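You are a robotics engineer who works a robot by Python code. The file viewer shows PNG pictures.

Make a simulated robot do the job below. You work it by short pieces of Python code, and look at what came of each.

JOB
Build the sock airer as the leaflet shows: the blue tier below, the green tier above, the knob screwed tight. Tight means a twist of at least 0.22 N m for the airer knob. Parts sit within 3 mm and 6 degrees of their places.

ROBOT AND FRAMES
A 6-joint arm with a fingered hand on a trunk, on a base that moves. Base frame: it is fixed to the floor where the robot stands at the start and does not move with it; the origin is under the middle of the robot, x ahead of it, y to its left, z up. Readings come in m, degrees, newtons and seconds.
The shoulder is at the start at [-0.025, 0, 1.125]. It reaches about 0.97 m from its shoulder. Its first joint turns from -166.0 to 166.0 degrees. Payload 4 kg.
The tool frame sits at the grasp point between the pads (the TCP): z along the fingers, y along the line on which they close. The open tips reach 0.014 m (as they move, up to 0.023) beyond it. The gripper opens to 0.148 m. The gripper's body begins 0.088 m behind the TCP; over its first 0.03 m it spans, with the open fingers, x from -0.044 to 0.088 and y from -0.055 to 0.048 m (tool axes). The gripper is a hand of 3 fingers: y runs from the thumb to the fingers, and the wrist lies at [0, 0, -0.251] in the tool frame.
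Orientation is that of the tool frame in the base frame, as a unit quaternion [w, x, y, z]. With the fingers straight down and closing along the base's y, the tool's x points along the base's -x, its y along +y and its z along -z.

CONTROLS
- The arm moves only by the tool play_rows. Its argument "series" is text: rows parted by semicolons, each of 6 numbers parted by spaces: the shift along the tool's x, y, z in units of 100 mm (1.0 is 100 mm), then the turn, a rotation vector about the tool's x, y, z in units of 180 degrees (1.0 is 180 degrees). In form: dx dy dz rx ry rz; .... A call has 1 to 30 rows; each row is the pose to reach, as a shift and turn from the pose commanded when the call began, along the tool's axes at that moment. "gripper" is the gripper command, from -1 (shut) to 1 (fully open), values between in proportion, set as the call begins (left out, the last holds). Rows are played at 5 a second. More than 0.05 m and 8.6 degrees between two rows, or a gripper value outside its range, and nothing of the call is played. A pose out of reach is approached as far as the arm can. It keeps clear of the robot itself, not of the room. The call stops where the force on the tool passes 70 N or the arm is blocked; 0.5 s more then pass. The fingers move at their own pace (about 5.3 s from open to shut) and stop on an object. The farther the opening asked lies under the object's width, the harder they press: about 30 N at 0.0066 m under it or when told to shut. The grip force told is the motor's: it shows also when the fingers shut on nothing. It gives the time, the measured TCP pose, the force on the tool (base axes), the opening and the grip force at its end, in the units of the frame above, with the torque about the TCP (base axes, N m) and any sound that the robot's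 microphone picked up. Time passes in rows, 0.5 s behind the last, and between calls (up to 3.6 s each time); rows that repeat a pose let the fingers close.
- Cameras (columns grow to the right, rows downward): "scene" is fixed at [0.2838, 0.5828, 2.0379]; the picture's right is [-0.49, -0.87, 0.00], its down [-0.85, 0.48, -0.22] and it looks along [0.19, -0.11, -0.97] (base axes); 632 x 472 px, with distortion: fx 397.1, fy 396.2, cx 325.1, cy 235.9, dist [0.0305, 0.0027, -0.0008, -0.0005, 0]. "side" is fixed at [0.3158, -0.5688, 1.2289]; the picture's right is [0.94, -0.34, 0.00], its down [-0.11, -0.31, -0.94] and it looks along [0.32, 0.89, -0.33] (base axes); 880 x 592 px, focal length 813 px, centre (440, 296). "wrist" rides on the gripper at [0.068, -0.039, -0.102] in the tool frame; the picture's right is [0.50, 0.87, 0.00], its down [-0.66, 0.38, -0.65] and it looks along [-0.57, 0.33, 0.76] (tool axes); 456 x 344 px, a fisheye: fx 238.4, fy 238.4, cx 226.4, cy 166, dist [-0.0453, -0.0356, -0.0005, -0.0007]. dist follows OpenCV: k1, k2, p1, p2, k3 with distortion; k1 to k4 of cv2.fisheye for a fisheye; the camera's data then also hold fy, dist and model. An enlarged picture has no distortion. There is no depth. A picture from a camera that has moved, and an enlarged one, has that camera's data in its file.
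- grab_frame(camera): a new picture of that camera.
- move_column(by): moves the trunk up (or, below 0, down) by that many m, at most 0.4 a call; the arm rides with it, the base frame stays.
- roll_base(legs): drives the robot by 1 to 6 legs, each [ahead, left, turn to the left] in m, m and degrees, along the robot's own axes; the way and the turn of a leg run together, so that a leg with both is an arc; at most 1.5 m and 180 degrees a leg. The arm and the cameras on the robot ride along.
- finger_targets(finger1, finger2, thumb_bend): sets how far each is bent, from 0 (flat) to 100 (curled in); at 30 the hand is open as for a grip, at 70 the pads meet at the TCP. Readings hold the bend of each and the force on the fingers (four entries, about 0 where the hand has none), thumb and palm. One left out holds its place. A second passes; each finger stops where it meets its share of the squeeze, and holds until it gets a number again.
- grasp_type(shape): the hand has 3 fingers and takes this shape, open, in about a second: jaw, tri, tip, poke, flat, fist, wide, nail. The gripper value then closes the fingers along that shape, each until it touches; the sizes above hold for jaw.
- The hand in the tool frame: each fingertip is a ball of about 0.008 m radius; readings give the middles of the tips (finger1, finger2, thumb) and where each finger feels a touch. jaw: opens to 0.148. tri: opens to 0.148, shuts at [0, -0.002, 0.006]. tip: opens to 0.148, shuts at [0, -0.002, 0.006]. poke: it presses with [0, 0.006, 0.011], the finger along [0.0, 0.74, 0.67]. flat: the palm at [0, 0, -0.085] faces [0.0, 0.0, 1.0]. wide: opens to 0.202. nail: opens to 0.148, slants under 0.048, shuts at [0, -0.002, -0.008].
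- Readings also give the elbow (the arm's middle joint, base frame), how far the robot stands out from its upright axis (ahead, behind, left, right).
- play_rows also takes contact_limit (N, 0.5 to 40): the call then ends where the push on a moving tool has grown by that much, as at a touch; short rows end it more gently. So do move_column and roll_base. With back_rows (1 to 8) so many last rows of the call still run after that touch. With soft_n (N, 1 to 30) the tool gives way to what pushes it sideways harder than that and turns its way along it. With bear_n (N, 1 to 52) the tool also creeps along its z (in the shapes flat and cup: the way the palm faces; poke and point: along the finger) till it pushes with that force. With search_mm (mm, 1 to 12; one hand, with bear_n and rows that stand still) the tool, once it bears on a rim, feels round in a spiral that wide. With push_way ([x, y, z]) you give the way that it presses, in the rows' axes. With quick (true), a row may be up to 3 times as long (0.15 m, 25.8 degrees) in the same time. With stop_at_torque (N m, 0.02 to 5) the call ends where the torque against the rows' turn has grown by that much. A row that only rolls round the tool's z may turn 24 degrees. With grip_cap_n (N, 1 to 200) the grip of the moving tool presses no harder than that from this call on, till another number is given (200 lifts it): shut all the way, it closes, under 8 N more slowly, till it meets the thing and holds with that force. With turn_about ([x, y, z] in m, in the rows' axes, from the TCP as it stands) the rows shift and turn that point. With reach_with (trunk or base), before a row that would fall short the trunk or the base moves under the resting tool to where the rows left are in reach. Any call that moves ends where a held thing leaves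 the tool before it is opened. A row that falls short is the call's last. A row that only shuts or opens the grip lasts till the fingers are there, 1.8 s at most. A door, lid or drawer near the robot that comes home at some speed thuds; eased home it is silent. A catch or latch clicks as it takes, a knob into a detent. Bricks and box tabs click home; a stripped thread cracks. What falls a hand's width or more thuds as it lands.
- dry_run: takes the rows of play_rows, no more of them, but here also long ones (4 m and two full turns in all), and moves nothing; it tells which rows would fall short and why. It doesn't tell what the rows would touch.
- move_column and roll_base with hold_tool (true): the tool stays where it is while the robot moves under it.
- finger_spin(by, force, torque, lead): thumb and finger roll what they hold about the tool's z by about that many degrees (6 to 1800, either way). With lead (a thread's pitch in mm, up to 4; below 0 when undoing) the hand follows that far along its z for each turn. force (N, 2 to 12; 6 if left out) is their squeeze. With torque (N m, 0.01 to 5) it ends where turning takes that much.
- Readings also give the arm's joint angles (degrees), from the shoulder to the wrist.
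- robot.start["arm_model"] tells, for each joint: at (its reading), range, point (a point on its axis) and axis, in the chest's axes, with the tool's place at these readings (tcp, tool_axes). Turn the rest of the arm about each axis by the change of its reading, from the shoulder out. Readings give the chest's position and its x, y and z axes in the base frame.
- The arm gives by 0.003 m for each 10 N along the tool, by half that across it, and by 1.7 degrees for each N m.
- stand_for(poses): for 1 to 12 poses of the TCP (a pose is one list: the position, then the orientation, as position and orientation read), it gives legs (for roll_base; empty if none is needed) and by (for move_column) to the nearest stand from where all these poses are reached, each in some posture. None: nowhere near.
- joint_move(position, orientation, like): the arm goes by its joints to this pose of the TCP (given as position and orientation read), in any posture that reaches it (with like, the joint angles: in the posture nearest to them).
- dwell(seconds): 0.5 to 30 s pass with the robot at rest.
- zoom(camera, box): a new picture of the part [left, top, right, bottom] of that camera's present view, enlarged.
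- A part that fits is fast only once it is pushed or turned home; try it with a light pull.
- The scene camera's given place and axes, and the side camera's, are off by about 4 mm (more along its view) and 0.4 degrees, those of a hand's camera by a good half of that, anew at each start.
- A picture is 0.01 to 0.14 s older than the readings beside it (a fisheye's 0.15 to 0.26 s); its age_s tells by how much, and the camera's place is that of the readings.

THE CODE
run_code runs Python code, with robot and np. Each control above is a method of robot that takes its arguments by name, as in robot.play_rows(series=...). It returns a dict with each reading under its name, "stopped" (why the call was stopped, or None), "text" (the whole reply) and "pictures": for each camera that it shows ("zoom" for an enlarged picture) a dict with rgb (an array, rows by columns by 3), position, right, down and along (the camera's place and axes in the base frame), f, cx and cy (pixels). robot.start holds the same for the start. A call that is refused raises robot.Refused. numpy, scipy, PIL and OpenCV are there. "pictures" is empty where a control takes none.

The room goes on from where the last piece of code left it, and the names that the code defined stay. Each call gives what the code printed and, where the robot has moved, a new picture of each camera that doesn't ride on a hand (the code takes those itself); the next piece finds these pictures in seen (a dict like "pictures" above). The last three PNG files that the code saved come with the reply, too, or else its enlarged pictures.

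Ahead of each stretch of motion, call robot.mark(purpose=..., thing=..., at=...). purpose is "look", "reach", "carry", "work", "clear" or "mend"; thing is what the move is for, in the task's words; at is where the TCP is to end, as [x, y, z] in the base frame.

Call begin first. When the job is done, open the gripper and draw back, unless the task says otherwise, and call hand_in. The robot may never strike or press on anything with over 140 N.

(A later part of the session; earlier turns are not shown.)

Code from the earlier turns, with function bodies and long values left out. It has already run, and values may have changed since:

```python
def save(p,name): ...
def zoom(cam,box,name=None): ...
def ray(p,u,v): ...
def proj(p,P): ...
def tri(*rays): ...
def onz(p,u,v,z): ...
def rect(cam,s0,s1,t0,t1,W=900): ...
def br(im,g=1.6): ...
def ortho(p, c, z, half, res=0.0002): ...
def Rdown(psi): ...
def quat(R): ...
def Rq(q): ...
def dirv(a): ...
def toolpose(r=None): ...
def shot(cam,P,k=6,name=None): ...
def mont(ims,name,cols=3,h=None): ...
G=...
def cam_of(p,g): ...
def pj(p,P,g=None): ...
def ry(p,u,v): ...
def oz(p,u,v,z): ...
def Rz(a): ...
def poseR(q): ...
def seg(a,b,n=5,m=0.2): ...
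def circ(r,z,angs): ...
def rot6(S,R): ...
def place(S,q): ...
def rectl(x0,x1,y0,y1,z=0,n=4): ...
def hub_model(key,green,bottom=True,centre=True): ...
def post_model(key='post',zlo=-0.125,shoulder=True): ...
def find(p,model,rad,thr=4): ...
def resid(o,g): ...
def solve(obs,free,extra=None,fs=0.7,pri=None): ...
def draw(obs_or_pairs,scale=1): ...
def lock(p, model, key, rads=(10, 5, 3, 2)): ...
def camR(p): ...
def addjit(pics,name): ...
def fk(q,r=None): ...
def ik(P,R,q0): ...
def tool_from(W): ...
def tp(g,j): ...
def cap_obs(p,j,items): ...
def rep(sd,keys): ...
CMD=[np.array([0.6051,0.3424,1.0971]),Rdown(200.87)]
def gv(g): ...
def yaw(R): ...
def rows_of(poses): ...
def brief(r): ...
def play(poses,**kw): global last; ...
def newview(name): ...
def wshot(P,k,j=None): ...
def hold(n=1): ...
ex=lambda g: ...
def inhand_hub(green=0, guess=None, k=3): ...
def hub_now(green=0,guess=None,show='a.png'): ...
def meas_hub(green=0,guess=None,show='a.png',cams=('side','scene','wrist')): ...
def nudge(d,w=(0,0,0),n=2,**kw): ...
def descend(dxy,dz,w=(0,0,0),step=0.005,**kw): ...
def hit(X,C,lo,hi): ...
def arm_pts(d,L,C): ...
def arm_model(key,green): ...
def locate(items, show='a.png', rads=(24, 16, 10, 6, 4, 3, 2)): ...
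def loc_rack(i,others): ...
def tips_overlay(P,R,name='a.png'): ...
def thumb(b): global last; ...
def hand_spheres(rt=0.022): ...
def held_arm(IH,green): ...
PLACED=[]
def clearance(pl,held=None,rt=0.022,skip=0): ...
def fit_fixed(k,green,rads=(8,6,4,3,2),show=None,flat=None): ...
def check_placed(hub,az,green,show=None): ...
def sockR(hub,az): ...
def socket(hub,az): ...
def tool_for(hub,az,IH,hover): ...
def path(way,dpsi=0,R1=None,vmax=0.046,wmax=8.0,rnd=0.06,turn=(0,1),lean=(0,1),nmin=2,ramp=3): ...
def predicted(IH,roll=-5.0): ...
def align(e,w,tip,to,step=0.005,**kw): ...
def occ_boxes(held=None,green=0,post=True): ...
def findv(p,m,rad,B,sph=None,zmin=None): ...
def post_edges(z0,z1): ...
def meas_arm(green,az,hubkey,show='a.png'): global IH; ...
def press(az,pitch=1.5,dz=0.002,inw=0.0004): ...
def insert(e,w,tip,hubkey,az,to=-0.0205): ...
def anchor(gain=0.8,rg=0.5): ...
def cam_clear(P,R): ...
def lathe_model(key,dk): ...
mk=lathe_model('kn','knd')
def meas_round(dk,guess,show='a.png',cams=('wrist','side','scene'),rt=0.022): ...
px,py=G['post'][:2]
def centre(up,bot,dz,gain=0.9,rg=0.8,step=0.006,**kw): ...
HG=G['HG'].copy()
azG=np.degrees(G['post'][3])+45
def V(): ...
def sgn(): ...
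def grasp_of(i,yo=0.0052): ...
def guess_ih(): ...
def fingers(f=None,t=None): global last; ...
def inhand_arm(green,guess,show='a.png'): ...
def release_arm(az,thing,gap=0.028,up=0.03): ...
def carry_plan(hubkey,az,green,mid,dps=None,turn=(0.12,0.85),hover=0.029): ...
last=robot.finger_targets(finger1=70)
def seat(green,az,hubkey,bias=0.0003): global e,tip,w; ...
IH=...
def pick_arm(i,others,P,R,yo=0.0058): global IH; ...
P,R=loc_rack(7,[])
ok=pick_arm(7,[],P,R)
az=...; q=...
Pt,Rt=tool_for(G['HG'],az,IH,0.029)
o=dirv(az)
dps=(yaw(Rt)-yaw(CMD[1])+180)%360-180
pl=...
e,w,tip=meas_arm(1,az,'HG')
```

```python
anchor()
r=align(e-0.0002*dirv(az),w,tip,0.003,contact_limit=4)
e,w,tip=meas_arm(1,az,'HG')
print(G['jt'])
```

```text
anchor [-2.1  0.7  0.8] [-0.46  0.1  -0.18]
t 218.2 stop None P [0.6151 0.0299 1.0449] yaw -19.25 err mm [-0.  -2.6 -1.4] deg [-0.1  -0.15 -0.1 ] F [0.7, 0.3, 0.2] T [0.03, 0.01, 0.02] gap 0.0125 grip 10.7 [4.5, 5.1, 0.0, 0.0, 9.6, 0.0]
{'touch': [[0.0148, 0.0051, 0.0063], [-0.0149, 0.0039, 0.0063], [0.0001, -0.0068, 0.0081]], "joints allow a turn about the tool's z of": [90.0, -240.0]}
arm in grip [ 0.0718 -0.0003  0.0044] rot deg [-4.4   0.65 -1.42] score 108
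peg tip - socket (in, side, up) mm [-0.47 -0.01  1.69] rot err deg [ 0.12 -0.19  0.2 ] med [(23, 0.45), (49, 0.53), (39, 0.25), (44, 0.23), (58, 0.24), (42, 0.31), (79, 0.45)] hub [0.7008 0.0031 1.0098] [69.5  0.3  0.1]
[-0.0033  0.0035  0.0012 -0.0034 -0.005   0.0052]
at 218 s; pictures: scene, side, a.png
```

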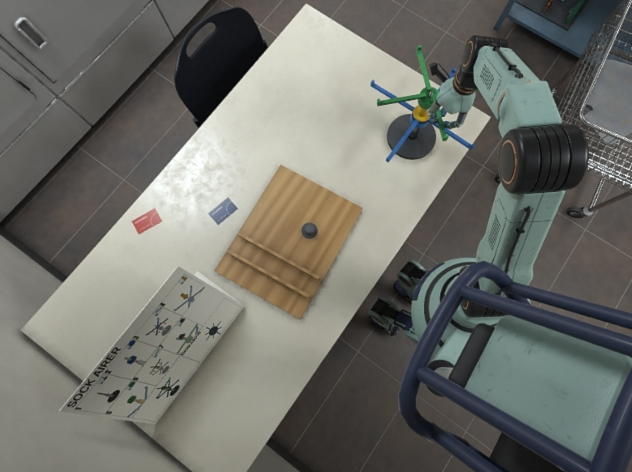

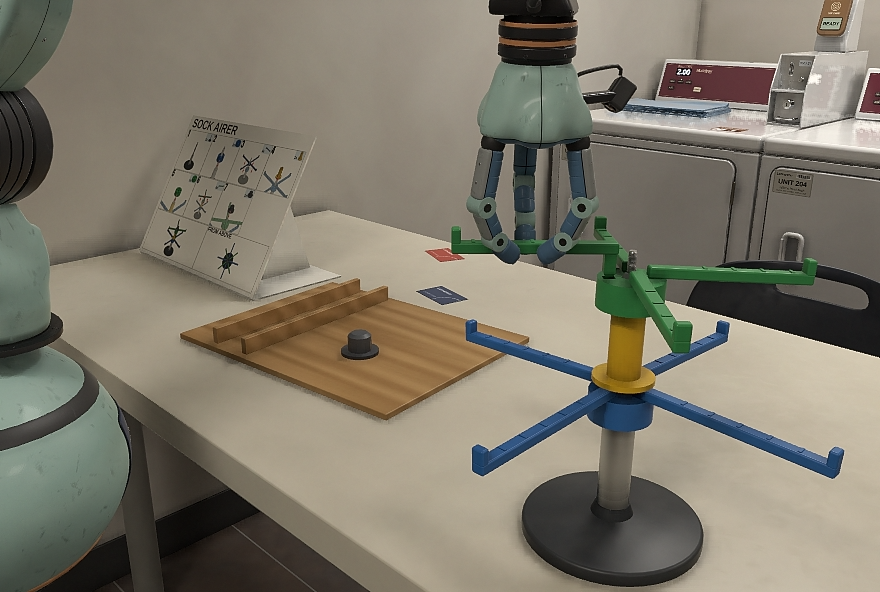

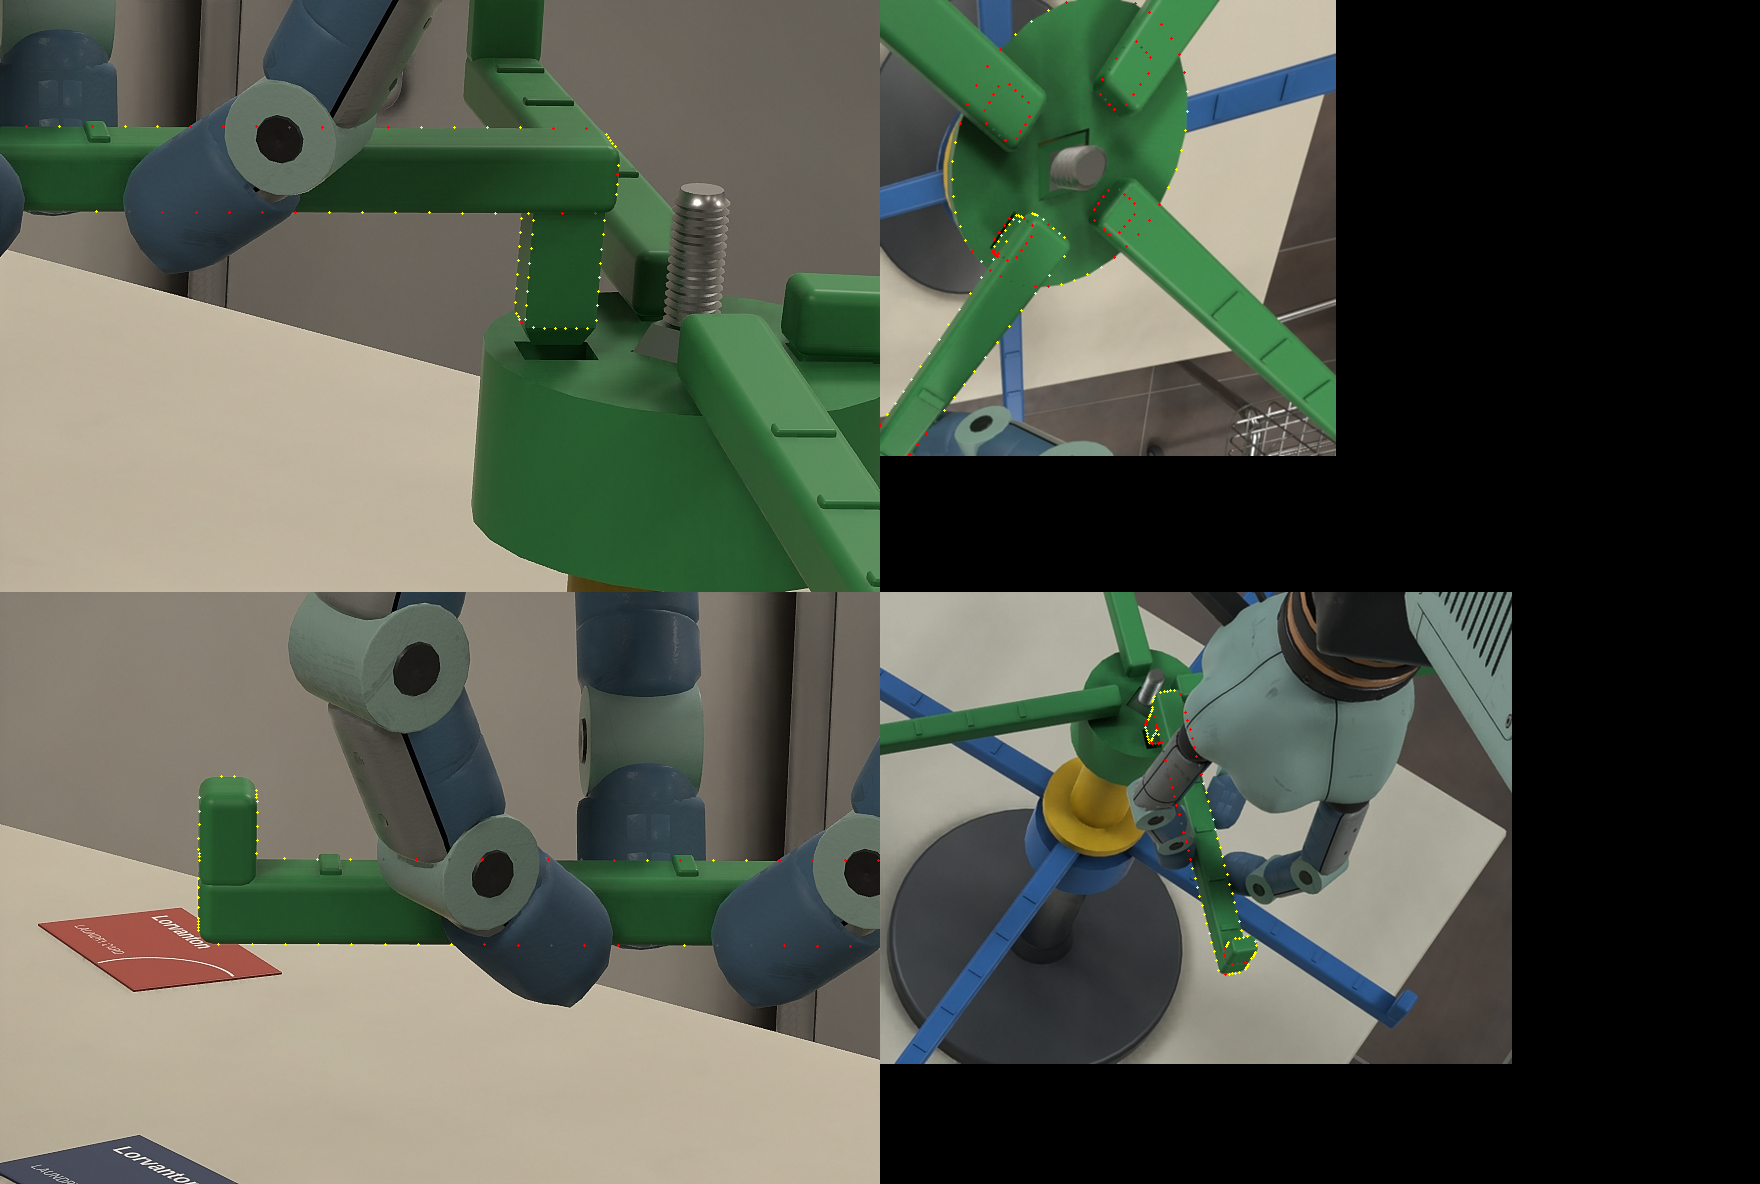

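```python
r=insert(e-0.0004*dirv(az),w,tip,'HG',az)
e,w,tip=meas_arm(1,az,'HG','b.png')
```

```text
t 220.2 stop None P [0.6141 0.0301 1.0218] yaw -19.21 err mm [-1.  -2.4 -2.3] deg [ 0.04 -0.24 -0.06] F [0.5, -0.2, 1.0] T [-0.03, -0.1, 0.01] gap 0.0126 grip 9.7 [4.7, 5.2, 0.0, 0.0, 9.7, 0.0]
{'touch': [[0.015, 0.0055, 0.0064], [-0.0148, 0.0039, 0.0063], [-0.0004, -0.0077, 0.0082]], "joints allow a turn about the tool's z of": [90.0, -240.0]}
arm in grip [ 0.0717 -0.0002  0.0041] rot deg [-4.56  0.25 -1.44] score 99
peg tip - socket (in, side, up) mm [ -0.58  -0.38 -19.81] rot err deg [-0.74 -0.12  0.27] med [(26, 0.44), (30, 0.28), (40, 0.18), (42, 0.32), (24, 0.35), (42, 0.15), (61, 0.27)] hub [0.7004 0.0032 1.0097] [69.5 -0.1  0.1]
at 220 s; pictures: scene, side, b.png
```

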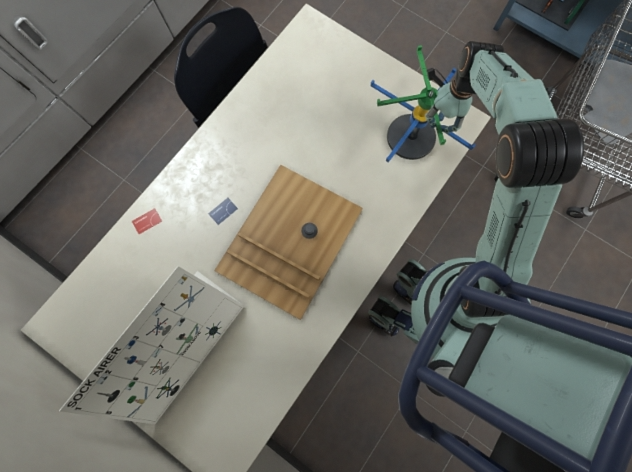

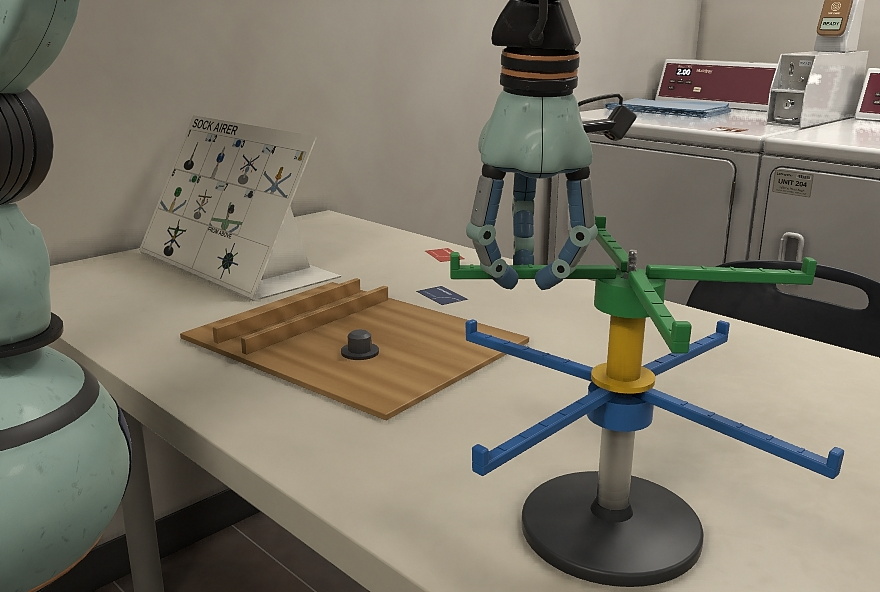

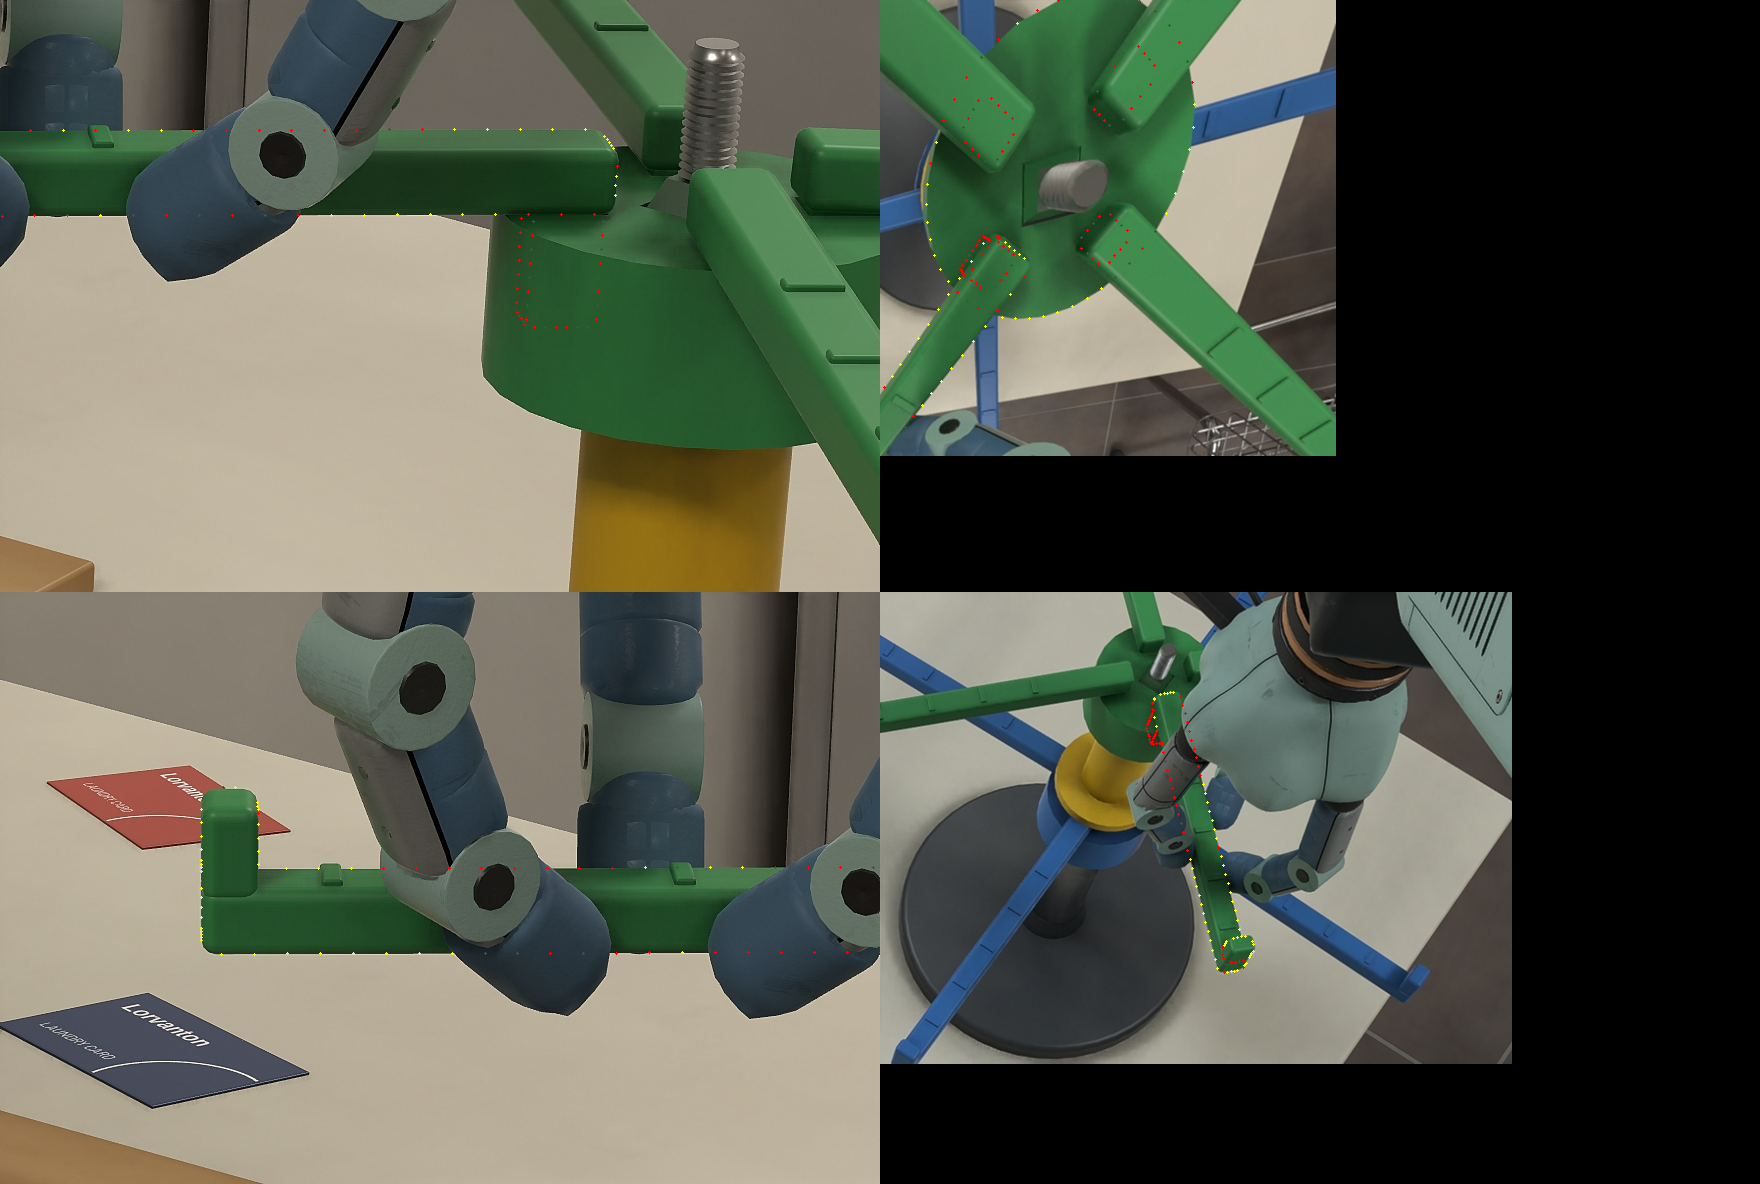

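```python
release_arm(az,'green arm',gap=0.04)
PLACED.append((socket(HG,az)+[0,0,.005],socket(HG,az)+0.131*dirv(az)))
print(last['shape'],last['fingertips'],last['joint angles'] if 'joint angles' in last else last.get('joint_angles'))
print(G['kn'],G['knd'])
p1=shot('side',G['kn'][:3]-[0,0,.012]);p2=shot('scene',G['kn'][:3]-[0,0,.012]);p3=shot('side',np.r_[px,py,1.025])
from PIL import Image
def crop(p,w=200,h=150,k=4,g=1.0):
    H,W=p['rgb'].shape[:2];a=p['rgb'][H//2-h//2:H//2+h//2,W//2-w//2:W//2+w//2]
    a=(255*(a/255.)**g).astype(np.uint8)
    return np.array(Image.fromarray(a).resize((int(w*k),int(h*k)),Image.BICUBIC))
mont([crop(p1,280,240,3,0.6),crop(p2,160,160,4.5,0.6)],'a.png',2)
mont([crop(p3,200,200,4.5)],'b.png',1)
```

```text
t 221.8 stop None P [0.6052 0.0255 1.0518] yaw -19.21 err mm [-2.5 -3.8 -2.3] deg [ 0.04 -0.24 -0.06] F [0.4, 0.2, 0.5] T [0.01, 0.03, 0.01] gap 0.0414 grip 0.1 [0.0, 0.0, 0.1, 0.1, 0.0, 0.0]
{"joints allow a turn about the tool's z of": [90.0, -240.0]}
jaw [[0.0241, 0.0133, 0.006], [-0.0245, 0.0159, 0.0048], [-0.0003, -0.0282, 0.007]] [49.6, 16.4, 0.0, 101.6, 12.3, 59.3, 74.2]
[ 0.58    0.4781  0.7975 -0.    ] [0.0116 0.0169 0.027  0.031  0.005 ]
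at 222 s; pictures: scene, side, a.png, b.png
```

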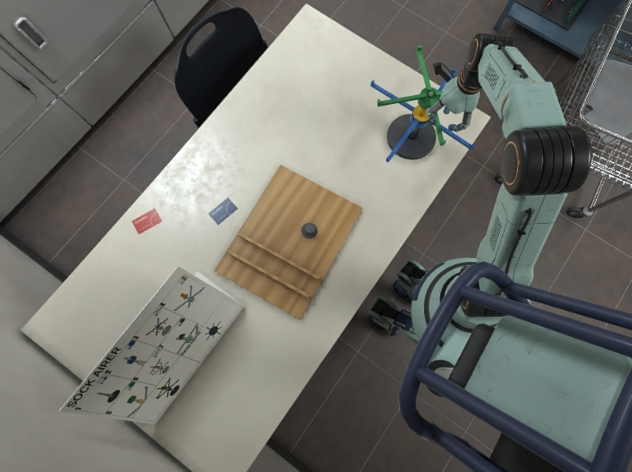

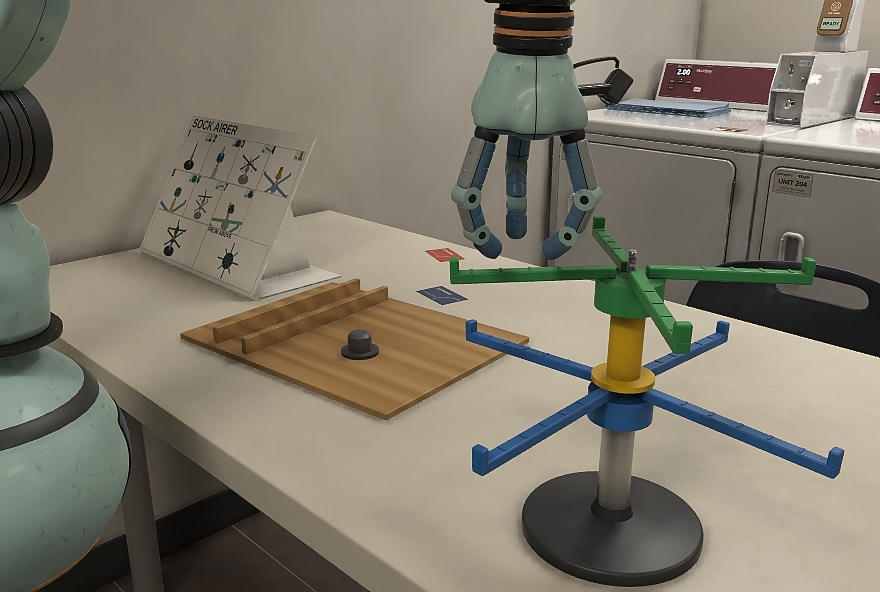

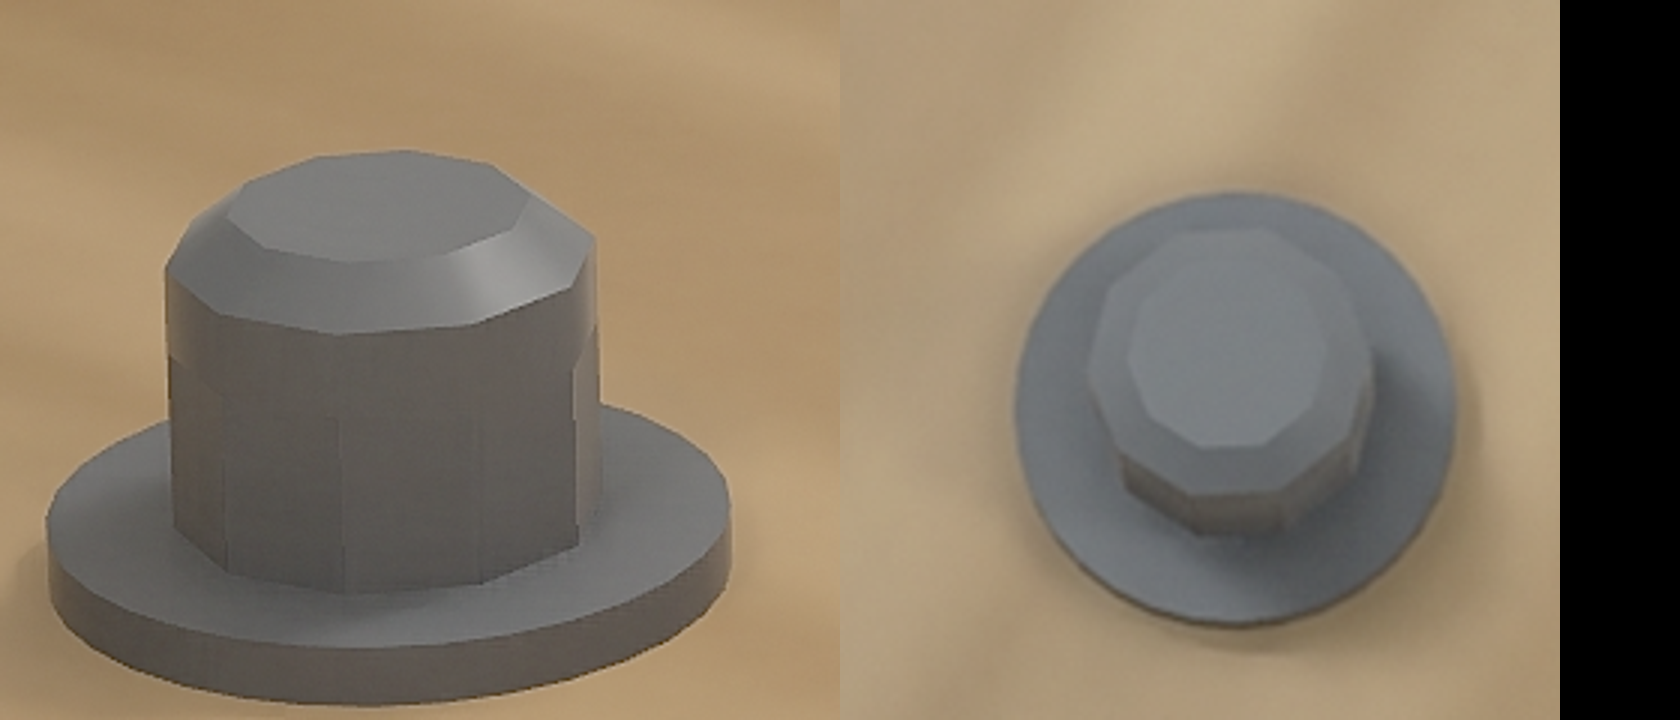

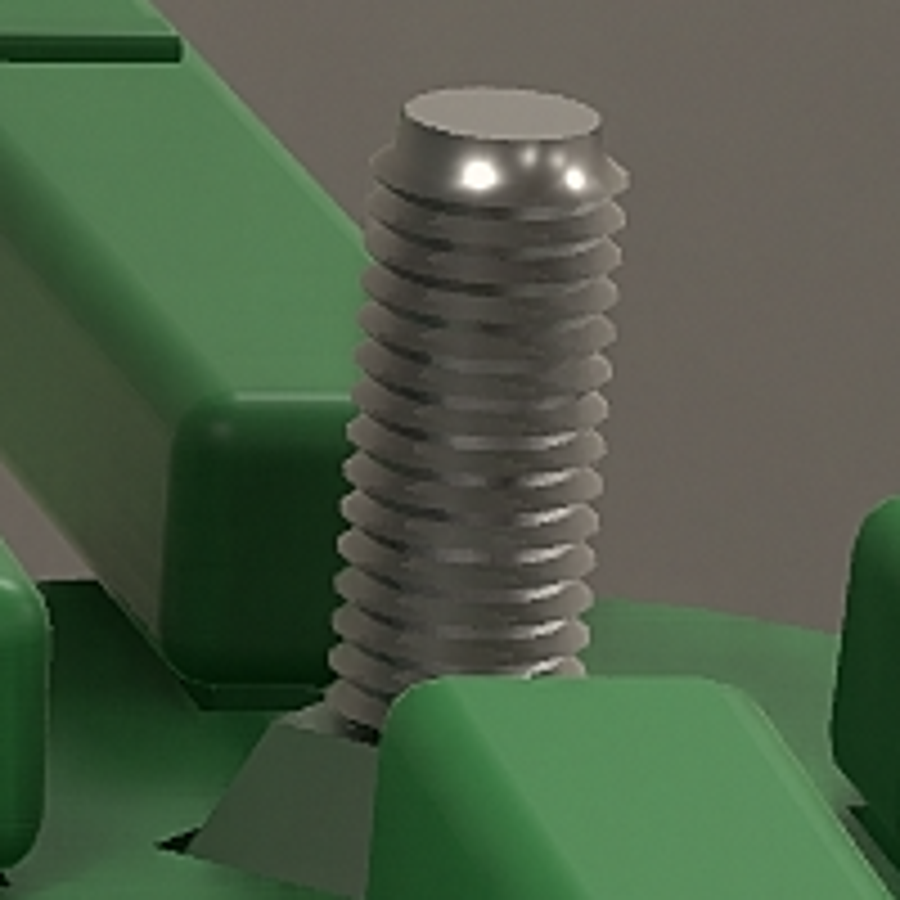

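```python
for rt in(0.03,0.045,0.06,0.07,0.082):
    print(rt,clearance([(np.array(last['position'])+[-.001,.003,-0.003],CMD[1])],rt=rt))
def backp(p,uv,z):
    C=cam_of(p,G)
    from scipy.optimize import least_squares
    f=lambda xy:(proj(p,np.r_[xy,z])[0]-uv)
    return least_squares(f,G['kn'][:2]).x
H,W=p2['rgb'].shape[:2]
pts=[(1197,446),(1263,445),(1312,411),(1327,357),(1145,413),(1126,359)]
XY=np.array([backp(p2,np.array([(u-840)/4.5+W//2-80,v/4.5+H//2-80]),0.7975) for u,v in pts])
c=(XY[3]+XY[5])/2
ang=np.degrees(np.arctan2(*(XY-c)[:,::-1].T));print(ang,ang%36,np.linalg.norm(XY-c,axis=1))
for k in range(4): check_placed(HG,azG+90*k,1)
mont([p3['rgb']],'a.png',1)
```

```text
0.03 {'post': (0.05, 0), 'stack': (0.043, 0), 'arm5': (0.052, 0), 'arm7': (0.015, 0)}
0.045 {'post': (0.044, 0), 'stack': (0.034, 0), 'arm5': (0.041, 0), 'arm7': (0.019, 0)}
0.06 {'post': (0.038, 0), 'stack': (0.028, 0), 'arm4': (0.056, 0), 'arm5': (0.031, 0), 'arm6': (0.058, 0), 'arm7': (0.023, 0)}
0.07 {'post': (0.036, 0), 'stack': (0.026, 0), 'arm4': (0.055, 0), 'arm5': (0.024, 0), 'arm6': (0.054, 0), 'arm7': (0.028, 0)}
0.082 {'post': (0.034, 0), 'stack': (0.024, 0), 'arm4': (0.056, 0), 'arm5': (0.015, 0), 'arm6': (0.05, 0), 'arm7': (0.033, 0)}
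[ 132.8103  172.9776 -152.0292 -119.033    95.3461   60.967 ] [24.8103 28.9776 27.9708 24.967  23.3461 24.967 ] [0.0113 0.0116 0.0121 0.012  0.0118 0.012 ]
placed az 70: off mm [-0.9   0.44 -0.33] yaw,roll,pitch [ 0.51  1.05 -2.05] 193
placed az 160: off mm [-1.04 -0.11  0.11] yaw,roll,pitch [ 0.21 -1.26 -2.21] 181
placed az 250: off mm [-0.11 -0.22 -0.04] yaw,roll,pitch [ 0.37 -0.41 -2.29] 165
placed az 340: off mm [-0.5  -0.71  0.09] yaw,roll,pitch [ 0.33  0.98 -2.37] 181
at 222 s; pictures: a.png
```

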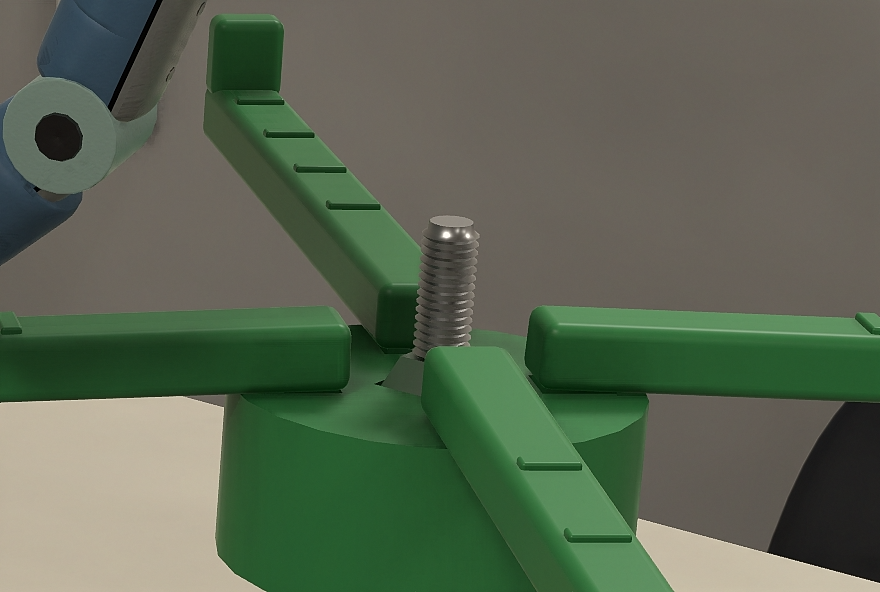

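```python
Pk=G['kn'][:3]+[0,0,-0.004];ak=97.8
dps=(ak-yaw(CMD[1])+180)%360-180
pl=path([CMD[0]+[-0.01,0.16,0.012],Pk+[0,0,0.12],Pk+[0,0,0.032]],dpsi=dps,R1=Rdown(ak),turn=(0.04,0.95),lean=(0,0.6),wmax=8.4,rnd=0.08)
print(len(pl),dps,clearance(pl[:10],rt=0.082),clearance(pl,rt=0.032));d=robot.dry_run(series=rows_of(pl))['text'];print(d[:200])
c1=clearance(pl[:10],rt=0.082)
assert min(v[0] for v in c1.values())>0.012 and d.startswith('every')
robot.mark(purpose="reach", thing="airer knob", at=[float(v) for v in Pk])
last=robot.grasp_type(shape='tip');brief(last);print(last['fingertips'],last['shape'])
r=play(pl,gripper=gv(0.048));print(r['fingertips'],r['bend'])
mk=lathe_model('kn','knd')
P,R=locate([(G['kn'][:3]-[0,0,.015],3.5,[mk])]);print(P-Pk)
```

```text
19 116.94587972535544 {'post': (0.019, 2), 'stack': (0.023, 2), 'arm4': (0.033, 2), 'arm5': (0.017, 0), 'arm6': (0.044, 2), 'arm7': (0.011, 2)} {'post': (0.049, 0), 'rack': (-0.008, 18), 'kn': (0.01, 18), 'stack': (0.042, 0), 'arm5': (0.052, 0), 'arm7': (0.008, 2)}
every row is in reach
fingertips at the last pose, as now bent (base frame): [[0.592, 0.501, 0.819], [0.599, 0.453, 0.82], [0.553, 0.471, 0.819]]
Traceback (most recent call last):
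  File "code112", line 6, in <module>
    assert min(v[0] for v in c1.values())>0.012 and d.startswith('every')
           ^^^^^^^^^^^^^^^^^^^^^^^^^^^^^^^^^^^^^^^^^^^^^^^^^^^^^^^^^^^^^^
AssertionError
at 222 s; pictures: scene, side
```

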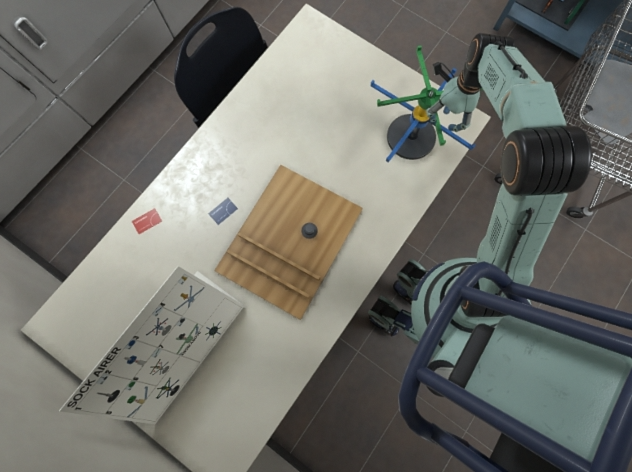

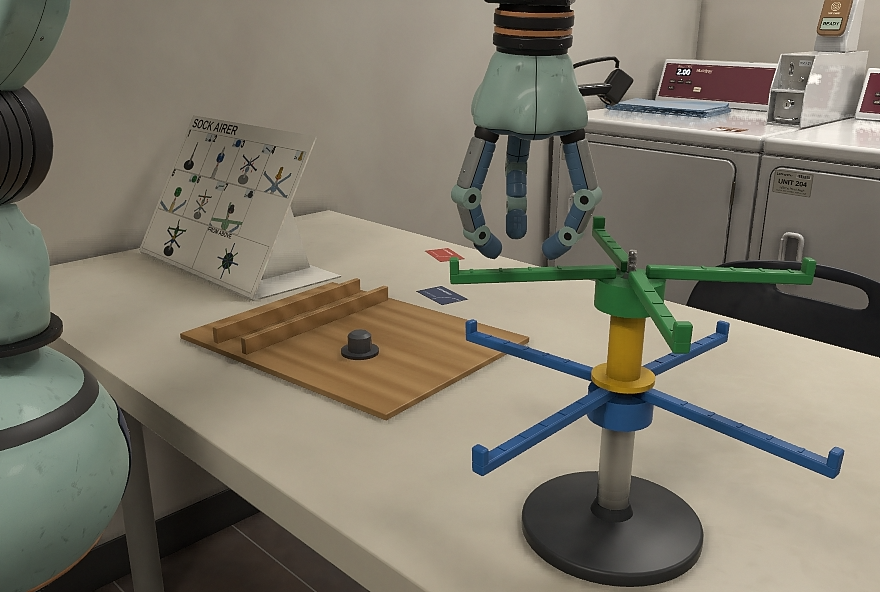

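```python
pl=path([CMD[0]+[0,0.045,0.035],CMD[0]+[-0.01,0.18,0.012],Pk+[0,0,0.12],Pk+[0,0,0.032]],dpsi=dps,R1=Rdown(ak),turn=(0.04,0.95),lean=(0,0.6),wmax=8.4,rnd=0.08)
c1=clearance(pl[:10],rt=0.082);print(len(pl),dps,c1,clearance(pl[:10],rt=0.065));d=robot.dry_run(series=rows_of(pl))['text'];print(d[:200])
assert min(v[0] for v in c1.values())>0.015 and d.startswith('every')
robot.mark(purpose="reach", thing="airer knob", at=[float(v) for v in Pk])
last=robot.grasp_type(shape='tip');brief(last);print(last['fingertips'],last['shape'])
r=play(pl,gripper=gv(0.048));print(r['fingertips'],r['bend'])
mk=lathe_model('kn','knd')
P,R=locate([(G['kn'][:3]-[0,0,.015],3.5,[mk])]);print(P-Pk)
```

```text
19 116.94587972535544 {'post': (0.027, 2), 'stack': (0.026, 0), 'arm4': (0.046, 2), 'arm5': (0.018, 0), 'arm6': (0.049, 0), 'arm7': (0.029, 2)} {'post': (0.035, 1), 'stack': (0.029, 0), 'arm4': (0.053, 2), 'arm5': (0.029, 0), 'arm6': (0.056, 0), 'arm7': (0.022, 1)}
every row is in reach
fingertips at the last pose, as now bent (base frame): [[0.592, 0.501, 0.819], [0.599, 0.453, 0.82], [0.553, 0.471, 0.819]]
t 222.7 stop None P [0.6054 0.0253 1.0516] yaw -19.21 err mm [-2.3 -4.  -2.5] deg [ 0.04 -0.24 -0.06] F [0.3, 0.2, 0.5] T [-0.01, 0.02, 0.01] gap 0.1383 grip 0.2 [0.0, 0.0, 0.1, 0.1, 0.0, 0.0]
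[[0.0698, 0.0407, 0.0059], [-0.0693, 0.0405, 0.0059], [-0.0001, -0.0814, 0.0067]] tip
t 227.0 stop None P [0.5785 0.4748 0.8229] yaw 97.38 err mm [-1.5 -3.3 -2.6] deg [ 0.08  0.09 -0.42] F [1.0, 0.3, -0.3] T [0.02, -0.01, -0.01] gap 0.0486 grip 0.0 [0.1, 0.0, 0.0, 0.1, 0.0, 0.0]
{"joints allow a turn about the tool's z of": [140.0, -200.0]}
[[0.0275, 0.0161, 0.0063], [-0.0277, 0.0158, 0.0058], [0.0002, -0.0322, 0.0063]] [57.0, 57.0, 57.0]
tool [0.5802 0.4774 0.825 ] yaw 97.52 z [ 0.0018 -0.001 ] jt [-0.0001  0.0016  0.0019 -0.0002  0.0006  0.0005] med [np.float64(0.21)] vs CMD [ 0.2 -0.7 -0.5]
[ 0.0002 -0.0007  0.0315]
at 227 s; pictures: scene, side, a.png
```

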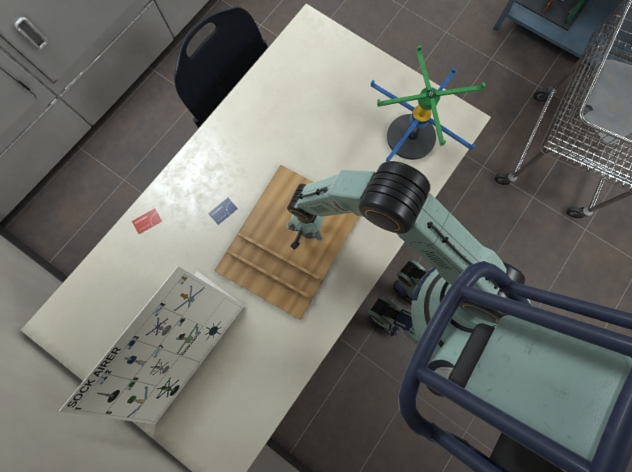

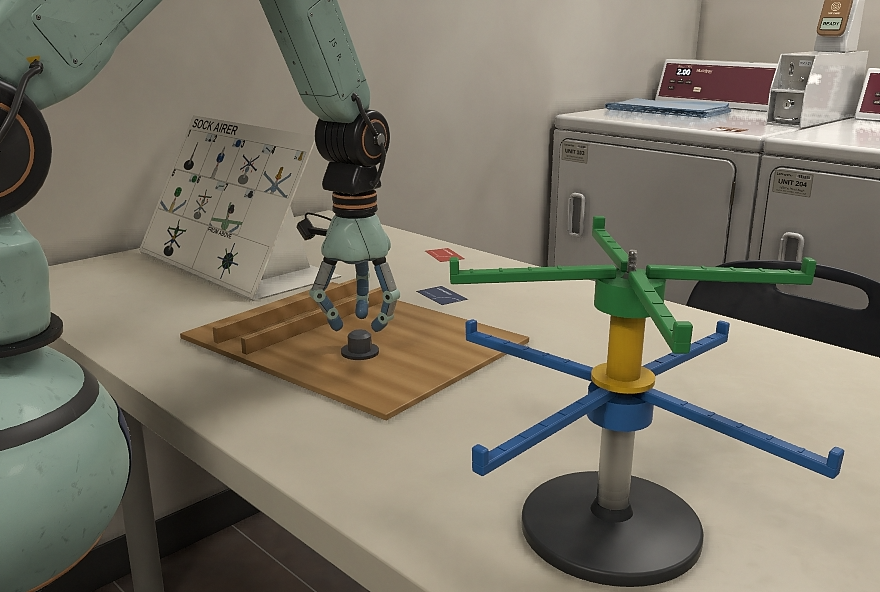

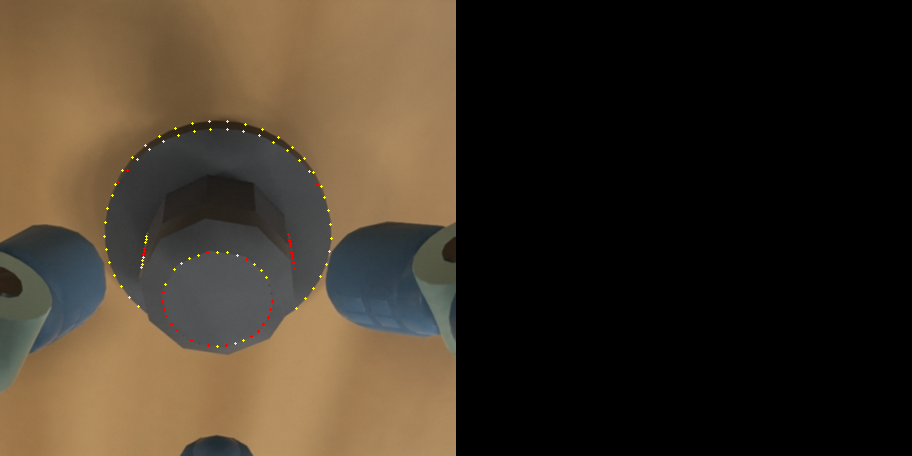

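```python
d=Pk-P;d[2]=Pk[2]-(0.5*P[2]+0.5*last['position'][2])
r=descend(d[:2]*0.9,d[2],step=0.007,gripper=gv(0.041))
P,R=locate([(G['kn'][:3]-[0,0,.015],3.5,[mk])]);print(P-Pk,R.T@(G['kn'][:3]-P))
mont([shot('side',G['kn'][:3]-[0,0,.005])['rgb']],'b.png',1)
```

```text
t 228.5 stop None P [0.5817 0.4746 0.7942] yaw 97.38 err mm [ 1.8 -4.1 -0.9] deg [ 0.    0.   -0.42] F [0.2, -0.3, -0.2] T [0.04, 0.01, -0.02] gap 0.0409 grip 0.0 [0.1, 0.0, 0.1, 0.0, 0.1, 0.0]
{"joints allow a turn about the tool's z of": [140.0, -200.0]}
tool [0.5815 0.4774 0.7944] yaw 97.39 z [ 0.0004 -0.0007] jt [-0.0009  0.0009 -0.0007 -0.0003  0.0012 -0.0001] med [np.float64(0.22)] vs CMD [ 1.6 -1.4 -0.7]
[ 0.0015 -0.0008  0.0009] [ 0.0009 -0.0014 -0.0031]
at 228 s; pictures: scene, side, a.png, b.png
```

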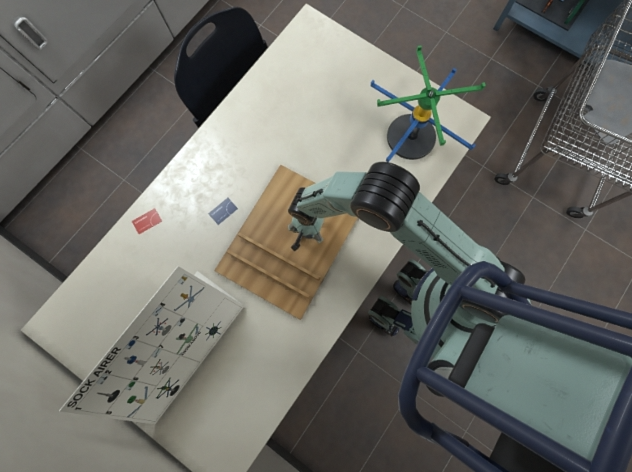

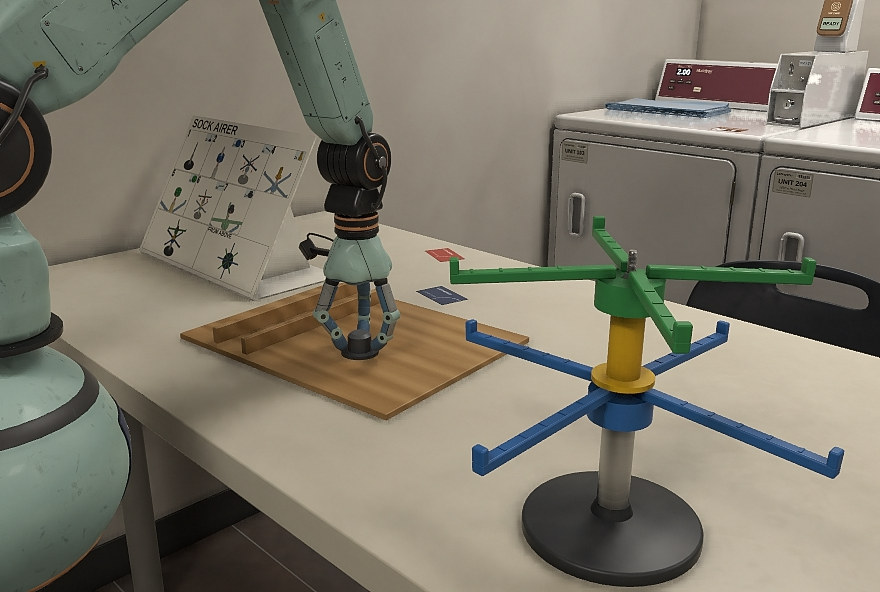

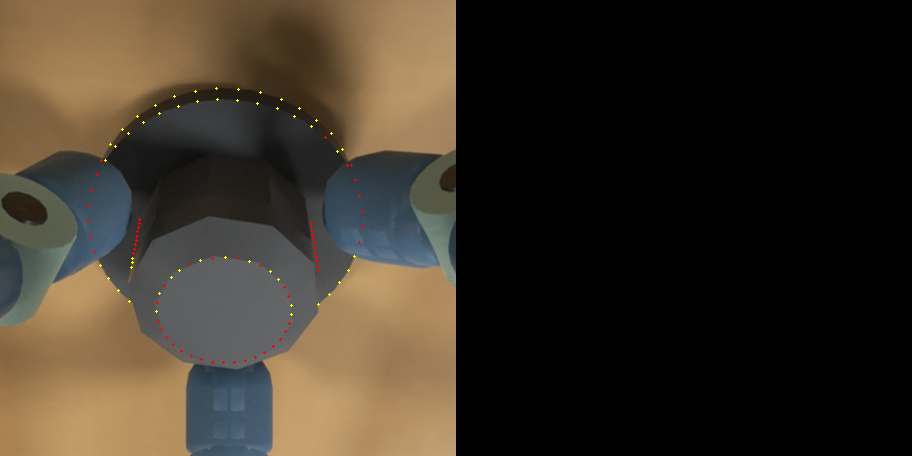

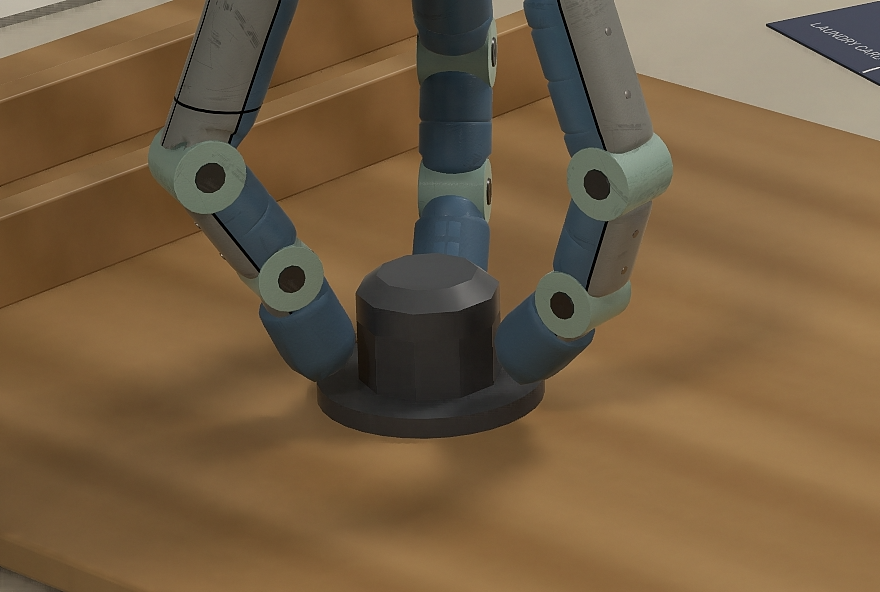

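```python
anchor(0.7,0.4)
d=(Pk-P)*[0.7,0.7,0]
r=play([(CMD[0]+d,CMD[1])]*3,gripper=gv(0.026),grip_cap_n=10);print(r['fingertips'],r['bend'])
q,up,bot,it=meas_round('knd',np.r_[G['kn'][:3],0,0,0],rt=0.0245)
```

```text
anchor [ 1.6 -1.4 -0.7] [-0.04 -0.02 -0.41]
t 229.6 stop None P [0.5797 0.476  0.7944] yaw 97.38 err mm [-0.3 -2.3 -0.2] deg [ 0.02  0.01 -0.26] F [-0.5, 0.0, 1.5] T [0.01, 0.02, 0.01] gap 0.0329 grip 9.7 [7.8, 7.8, 0.0, 0.1, 7.6, 0.0]
{'mean force': [-0.09, 0.02, 0.02], 'touch': [[0.0138, 0.0089, 0.0044], [-0.0148, 0.0091, 0.0037], [0.0007, -0.0159, 0.0044]], "joints allow a turn about the tool's z of": [140.0, -200.0]}
[[0.0187, 0.0111, 0.0055], [-0.0197, 0.0112, 0.0048], [0.0, -0.022, 0.0043]] [63.0, 63.0, 61.0]
top [0.5802 0.4789 0.8   ] bottom-post mm [-120.41  475.97] z bottom 0.7690 up [ 0.0122 -0.0044] in tool [ 0.0003  0.0004 -0.0048] [(49, 0.33), (59, 0.24), (9, 0.3)]
at 230 s; pictures: scene, side, a.png
```

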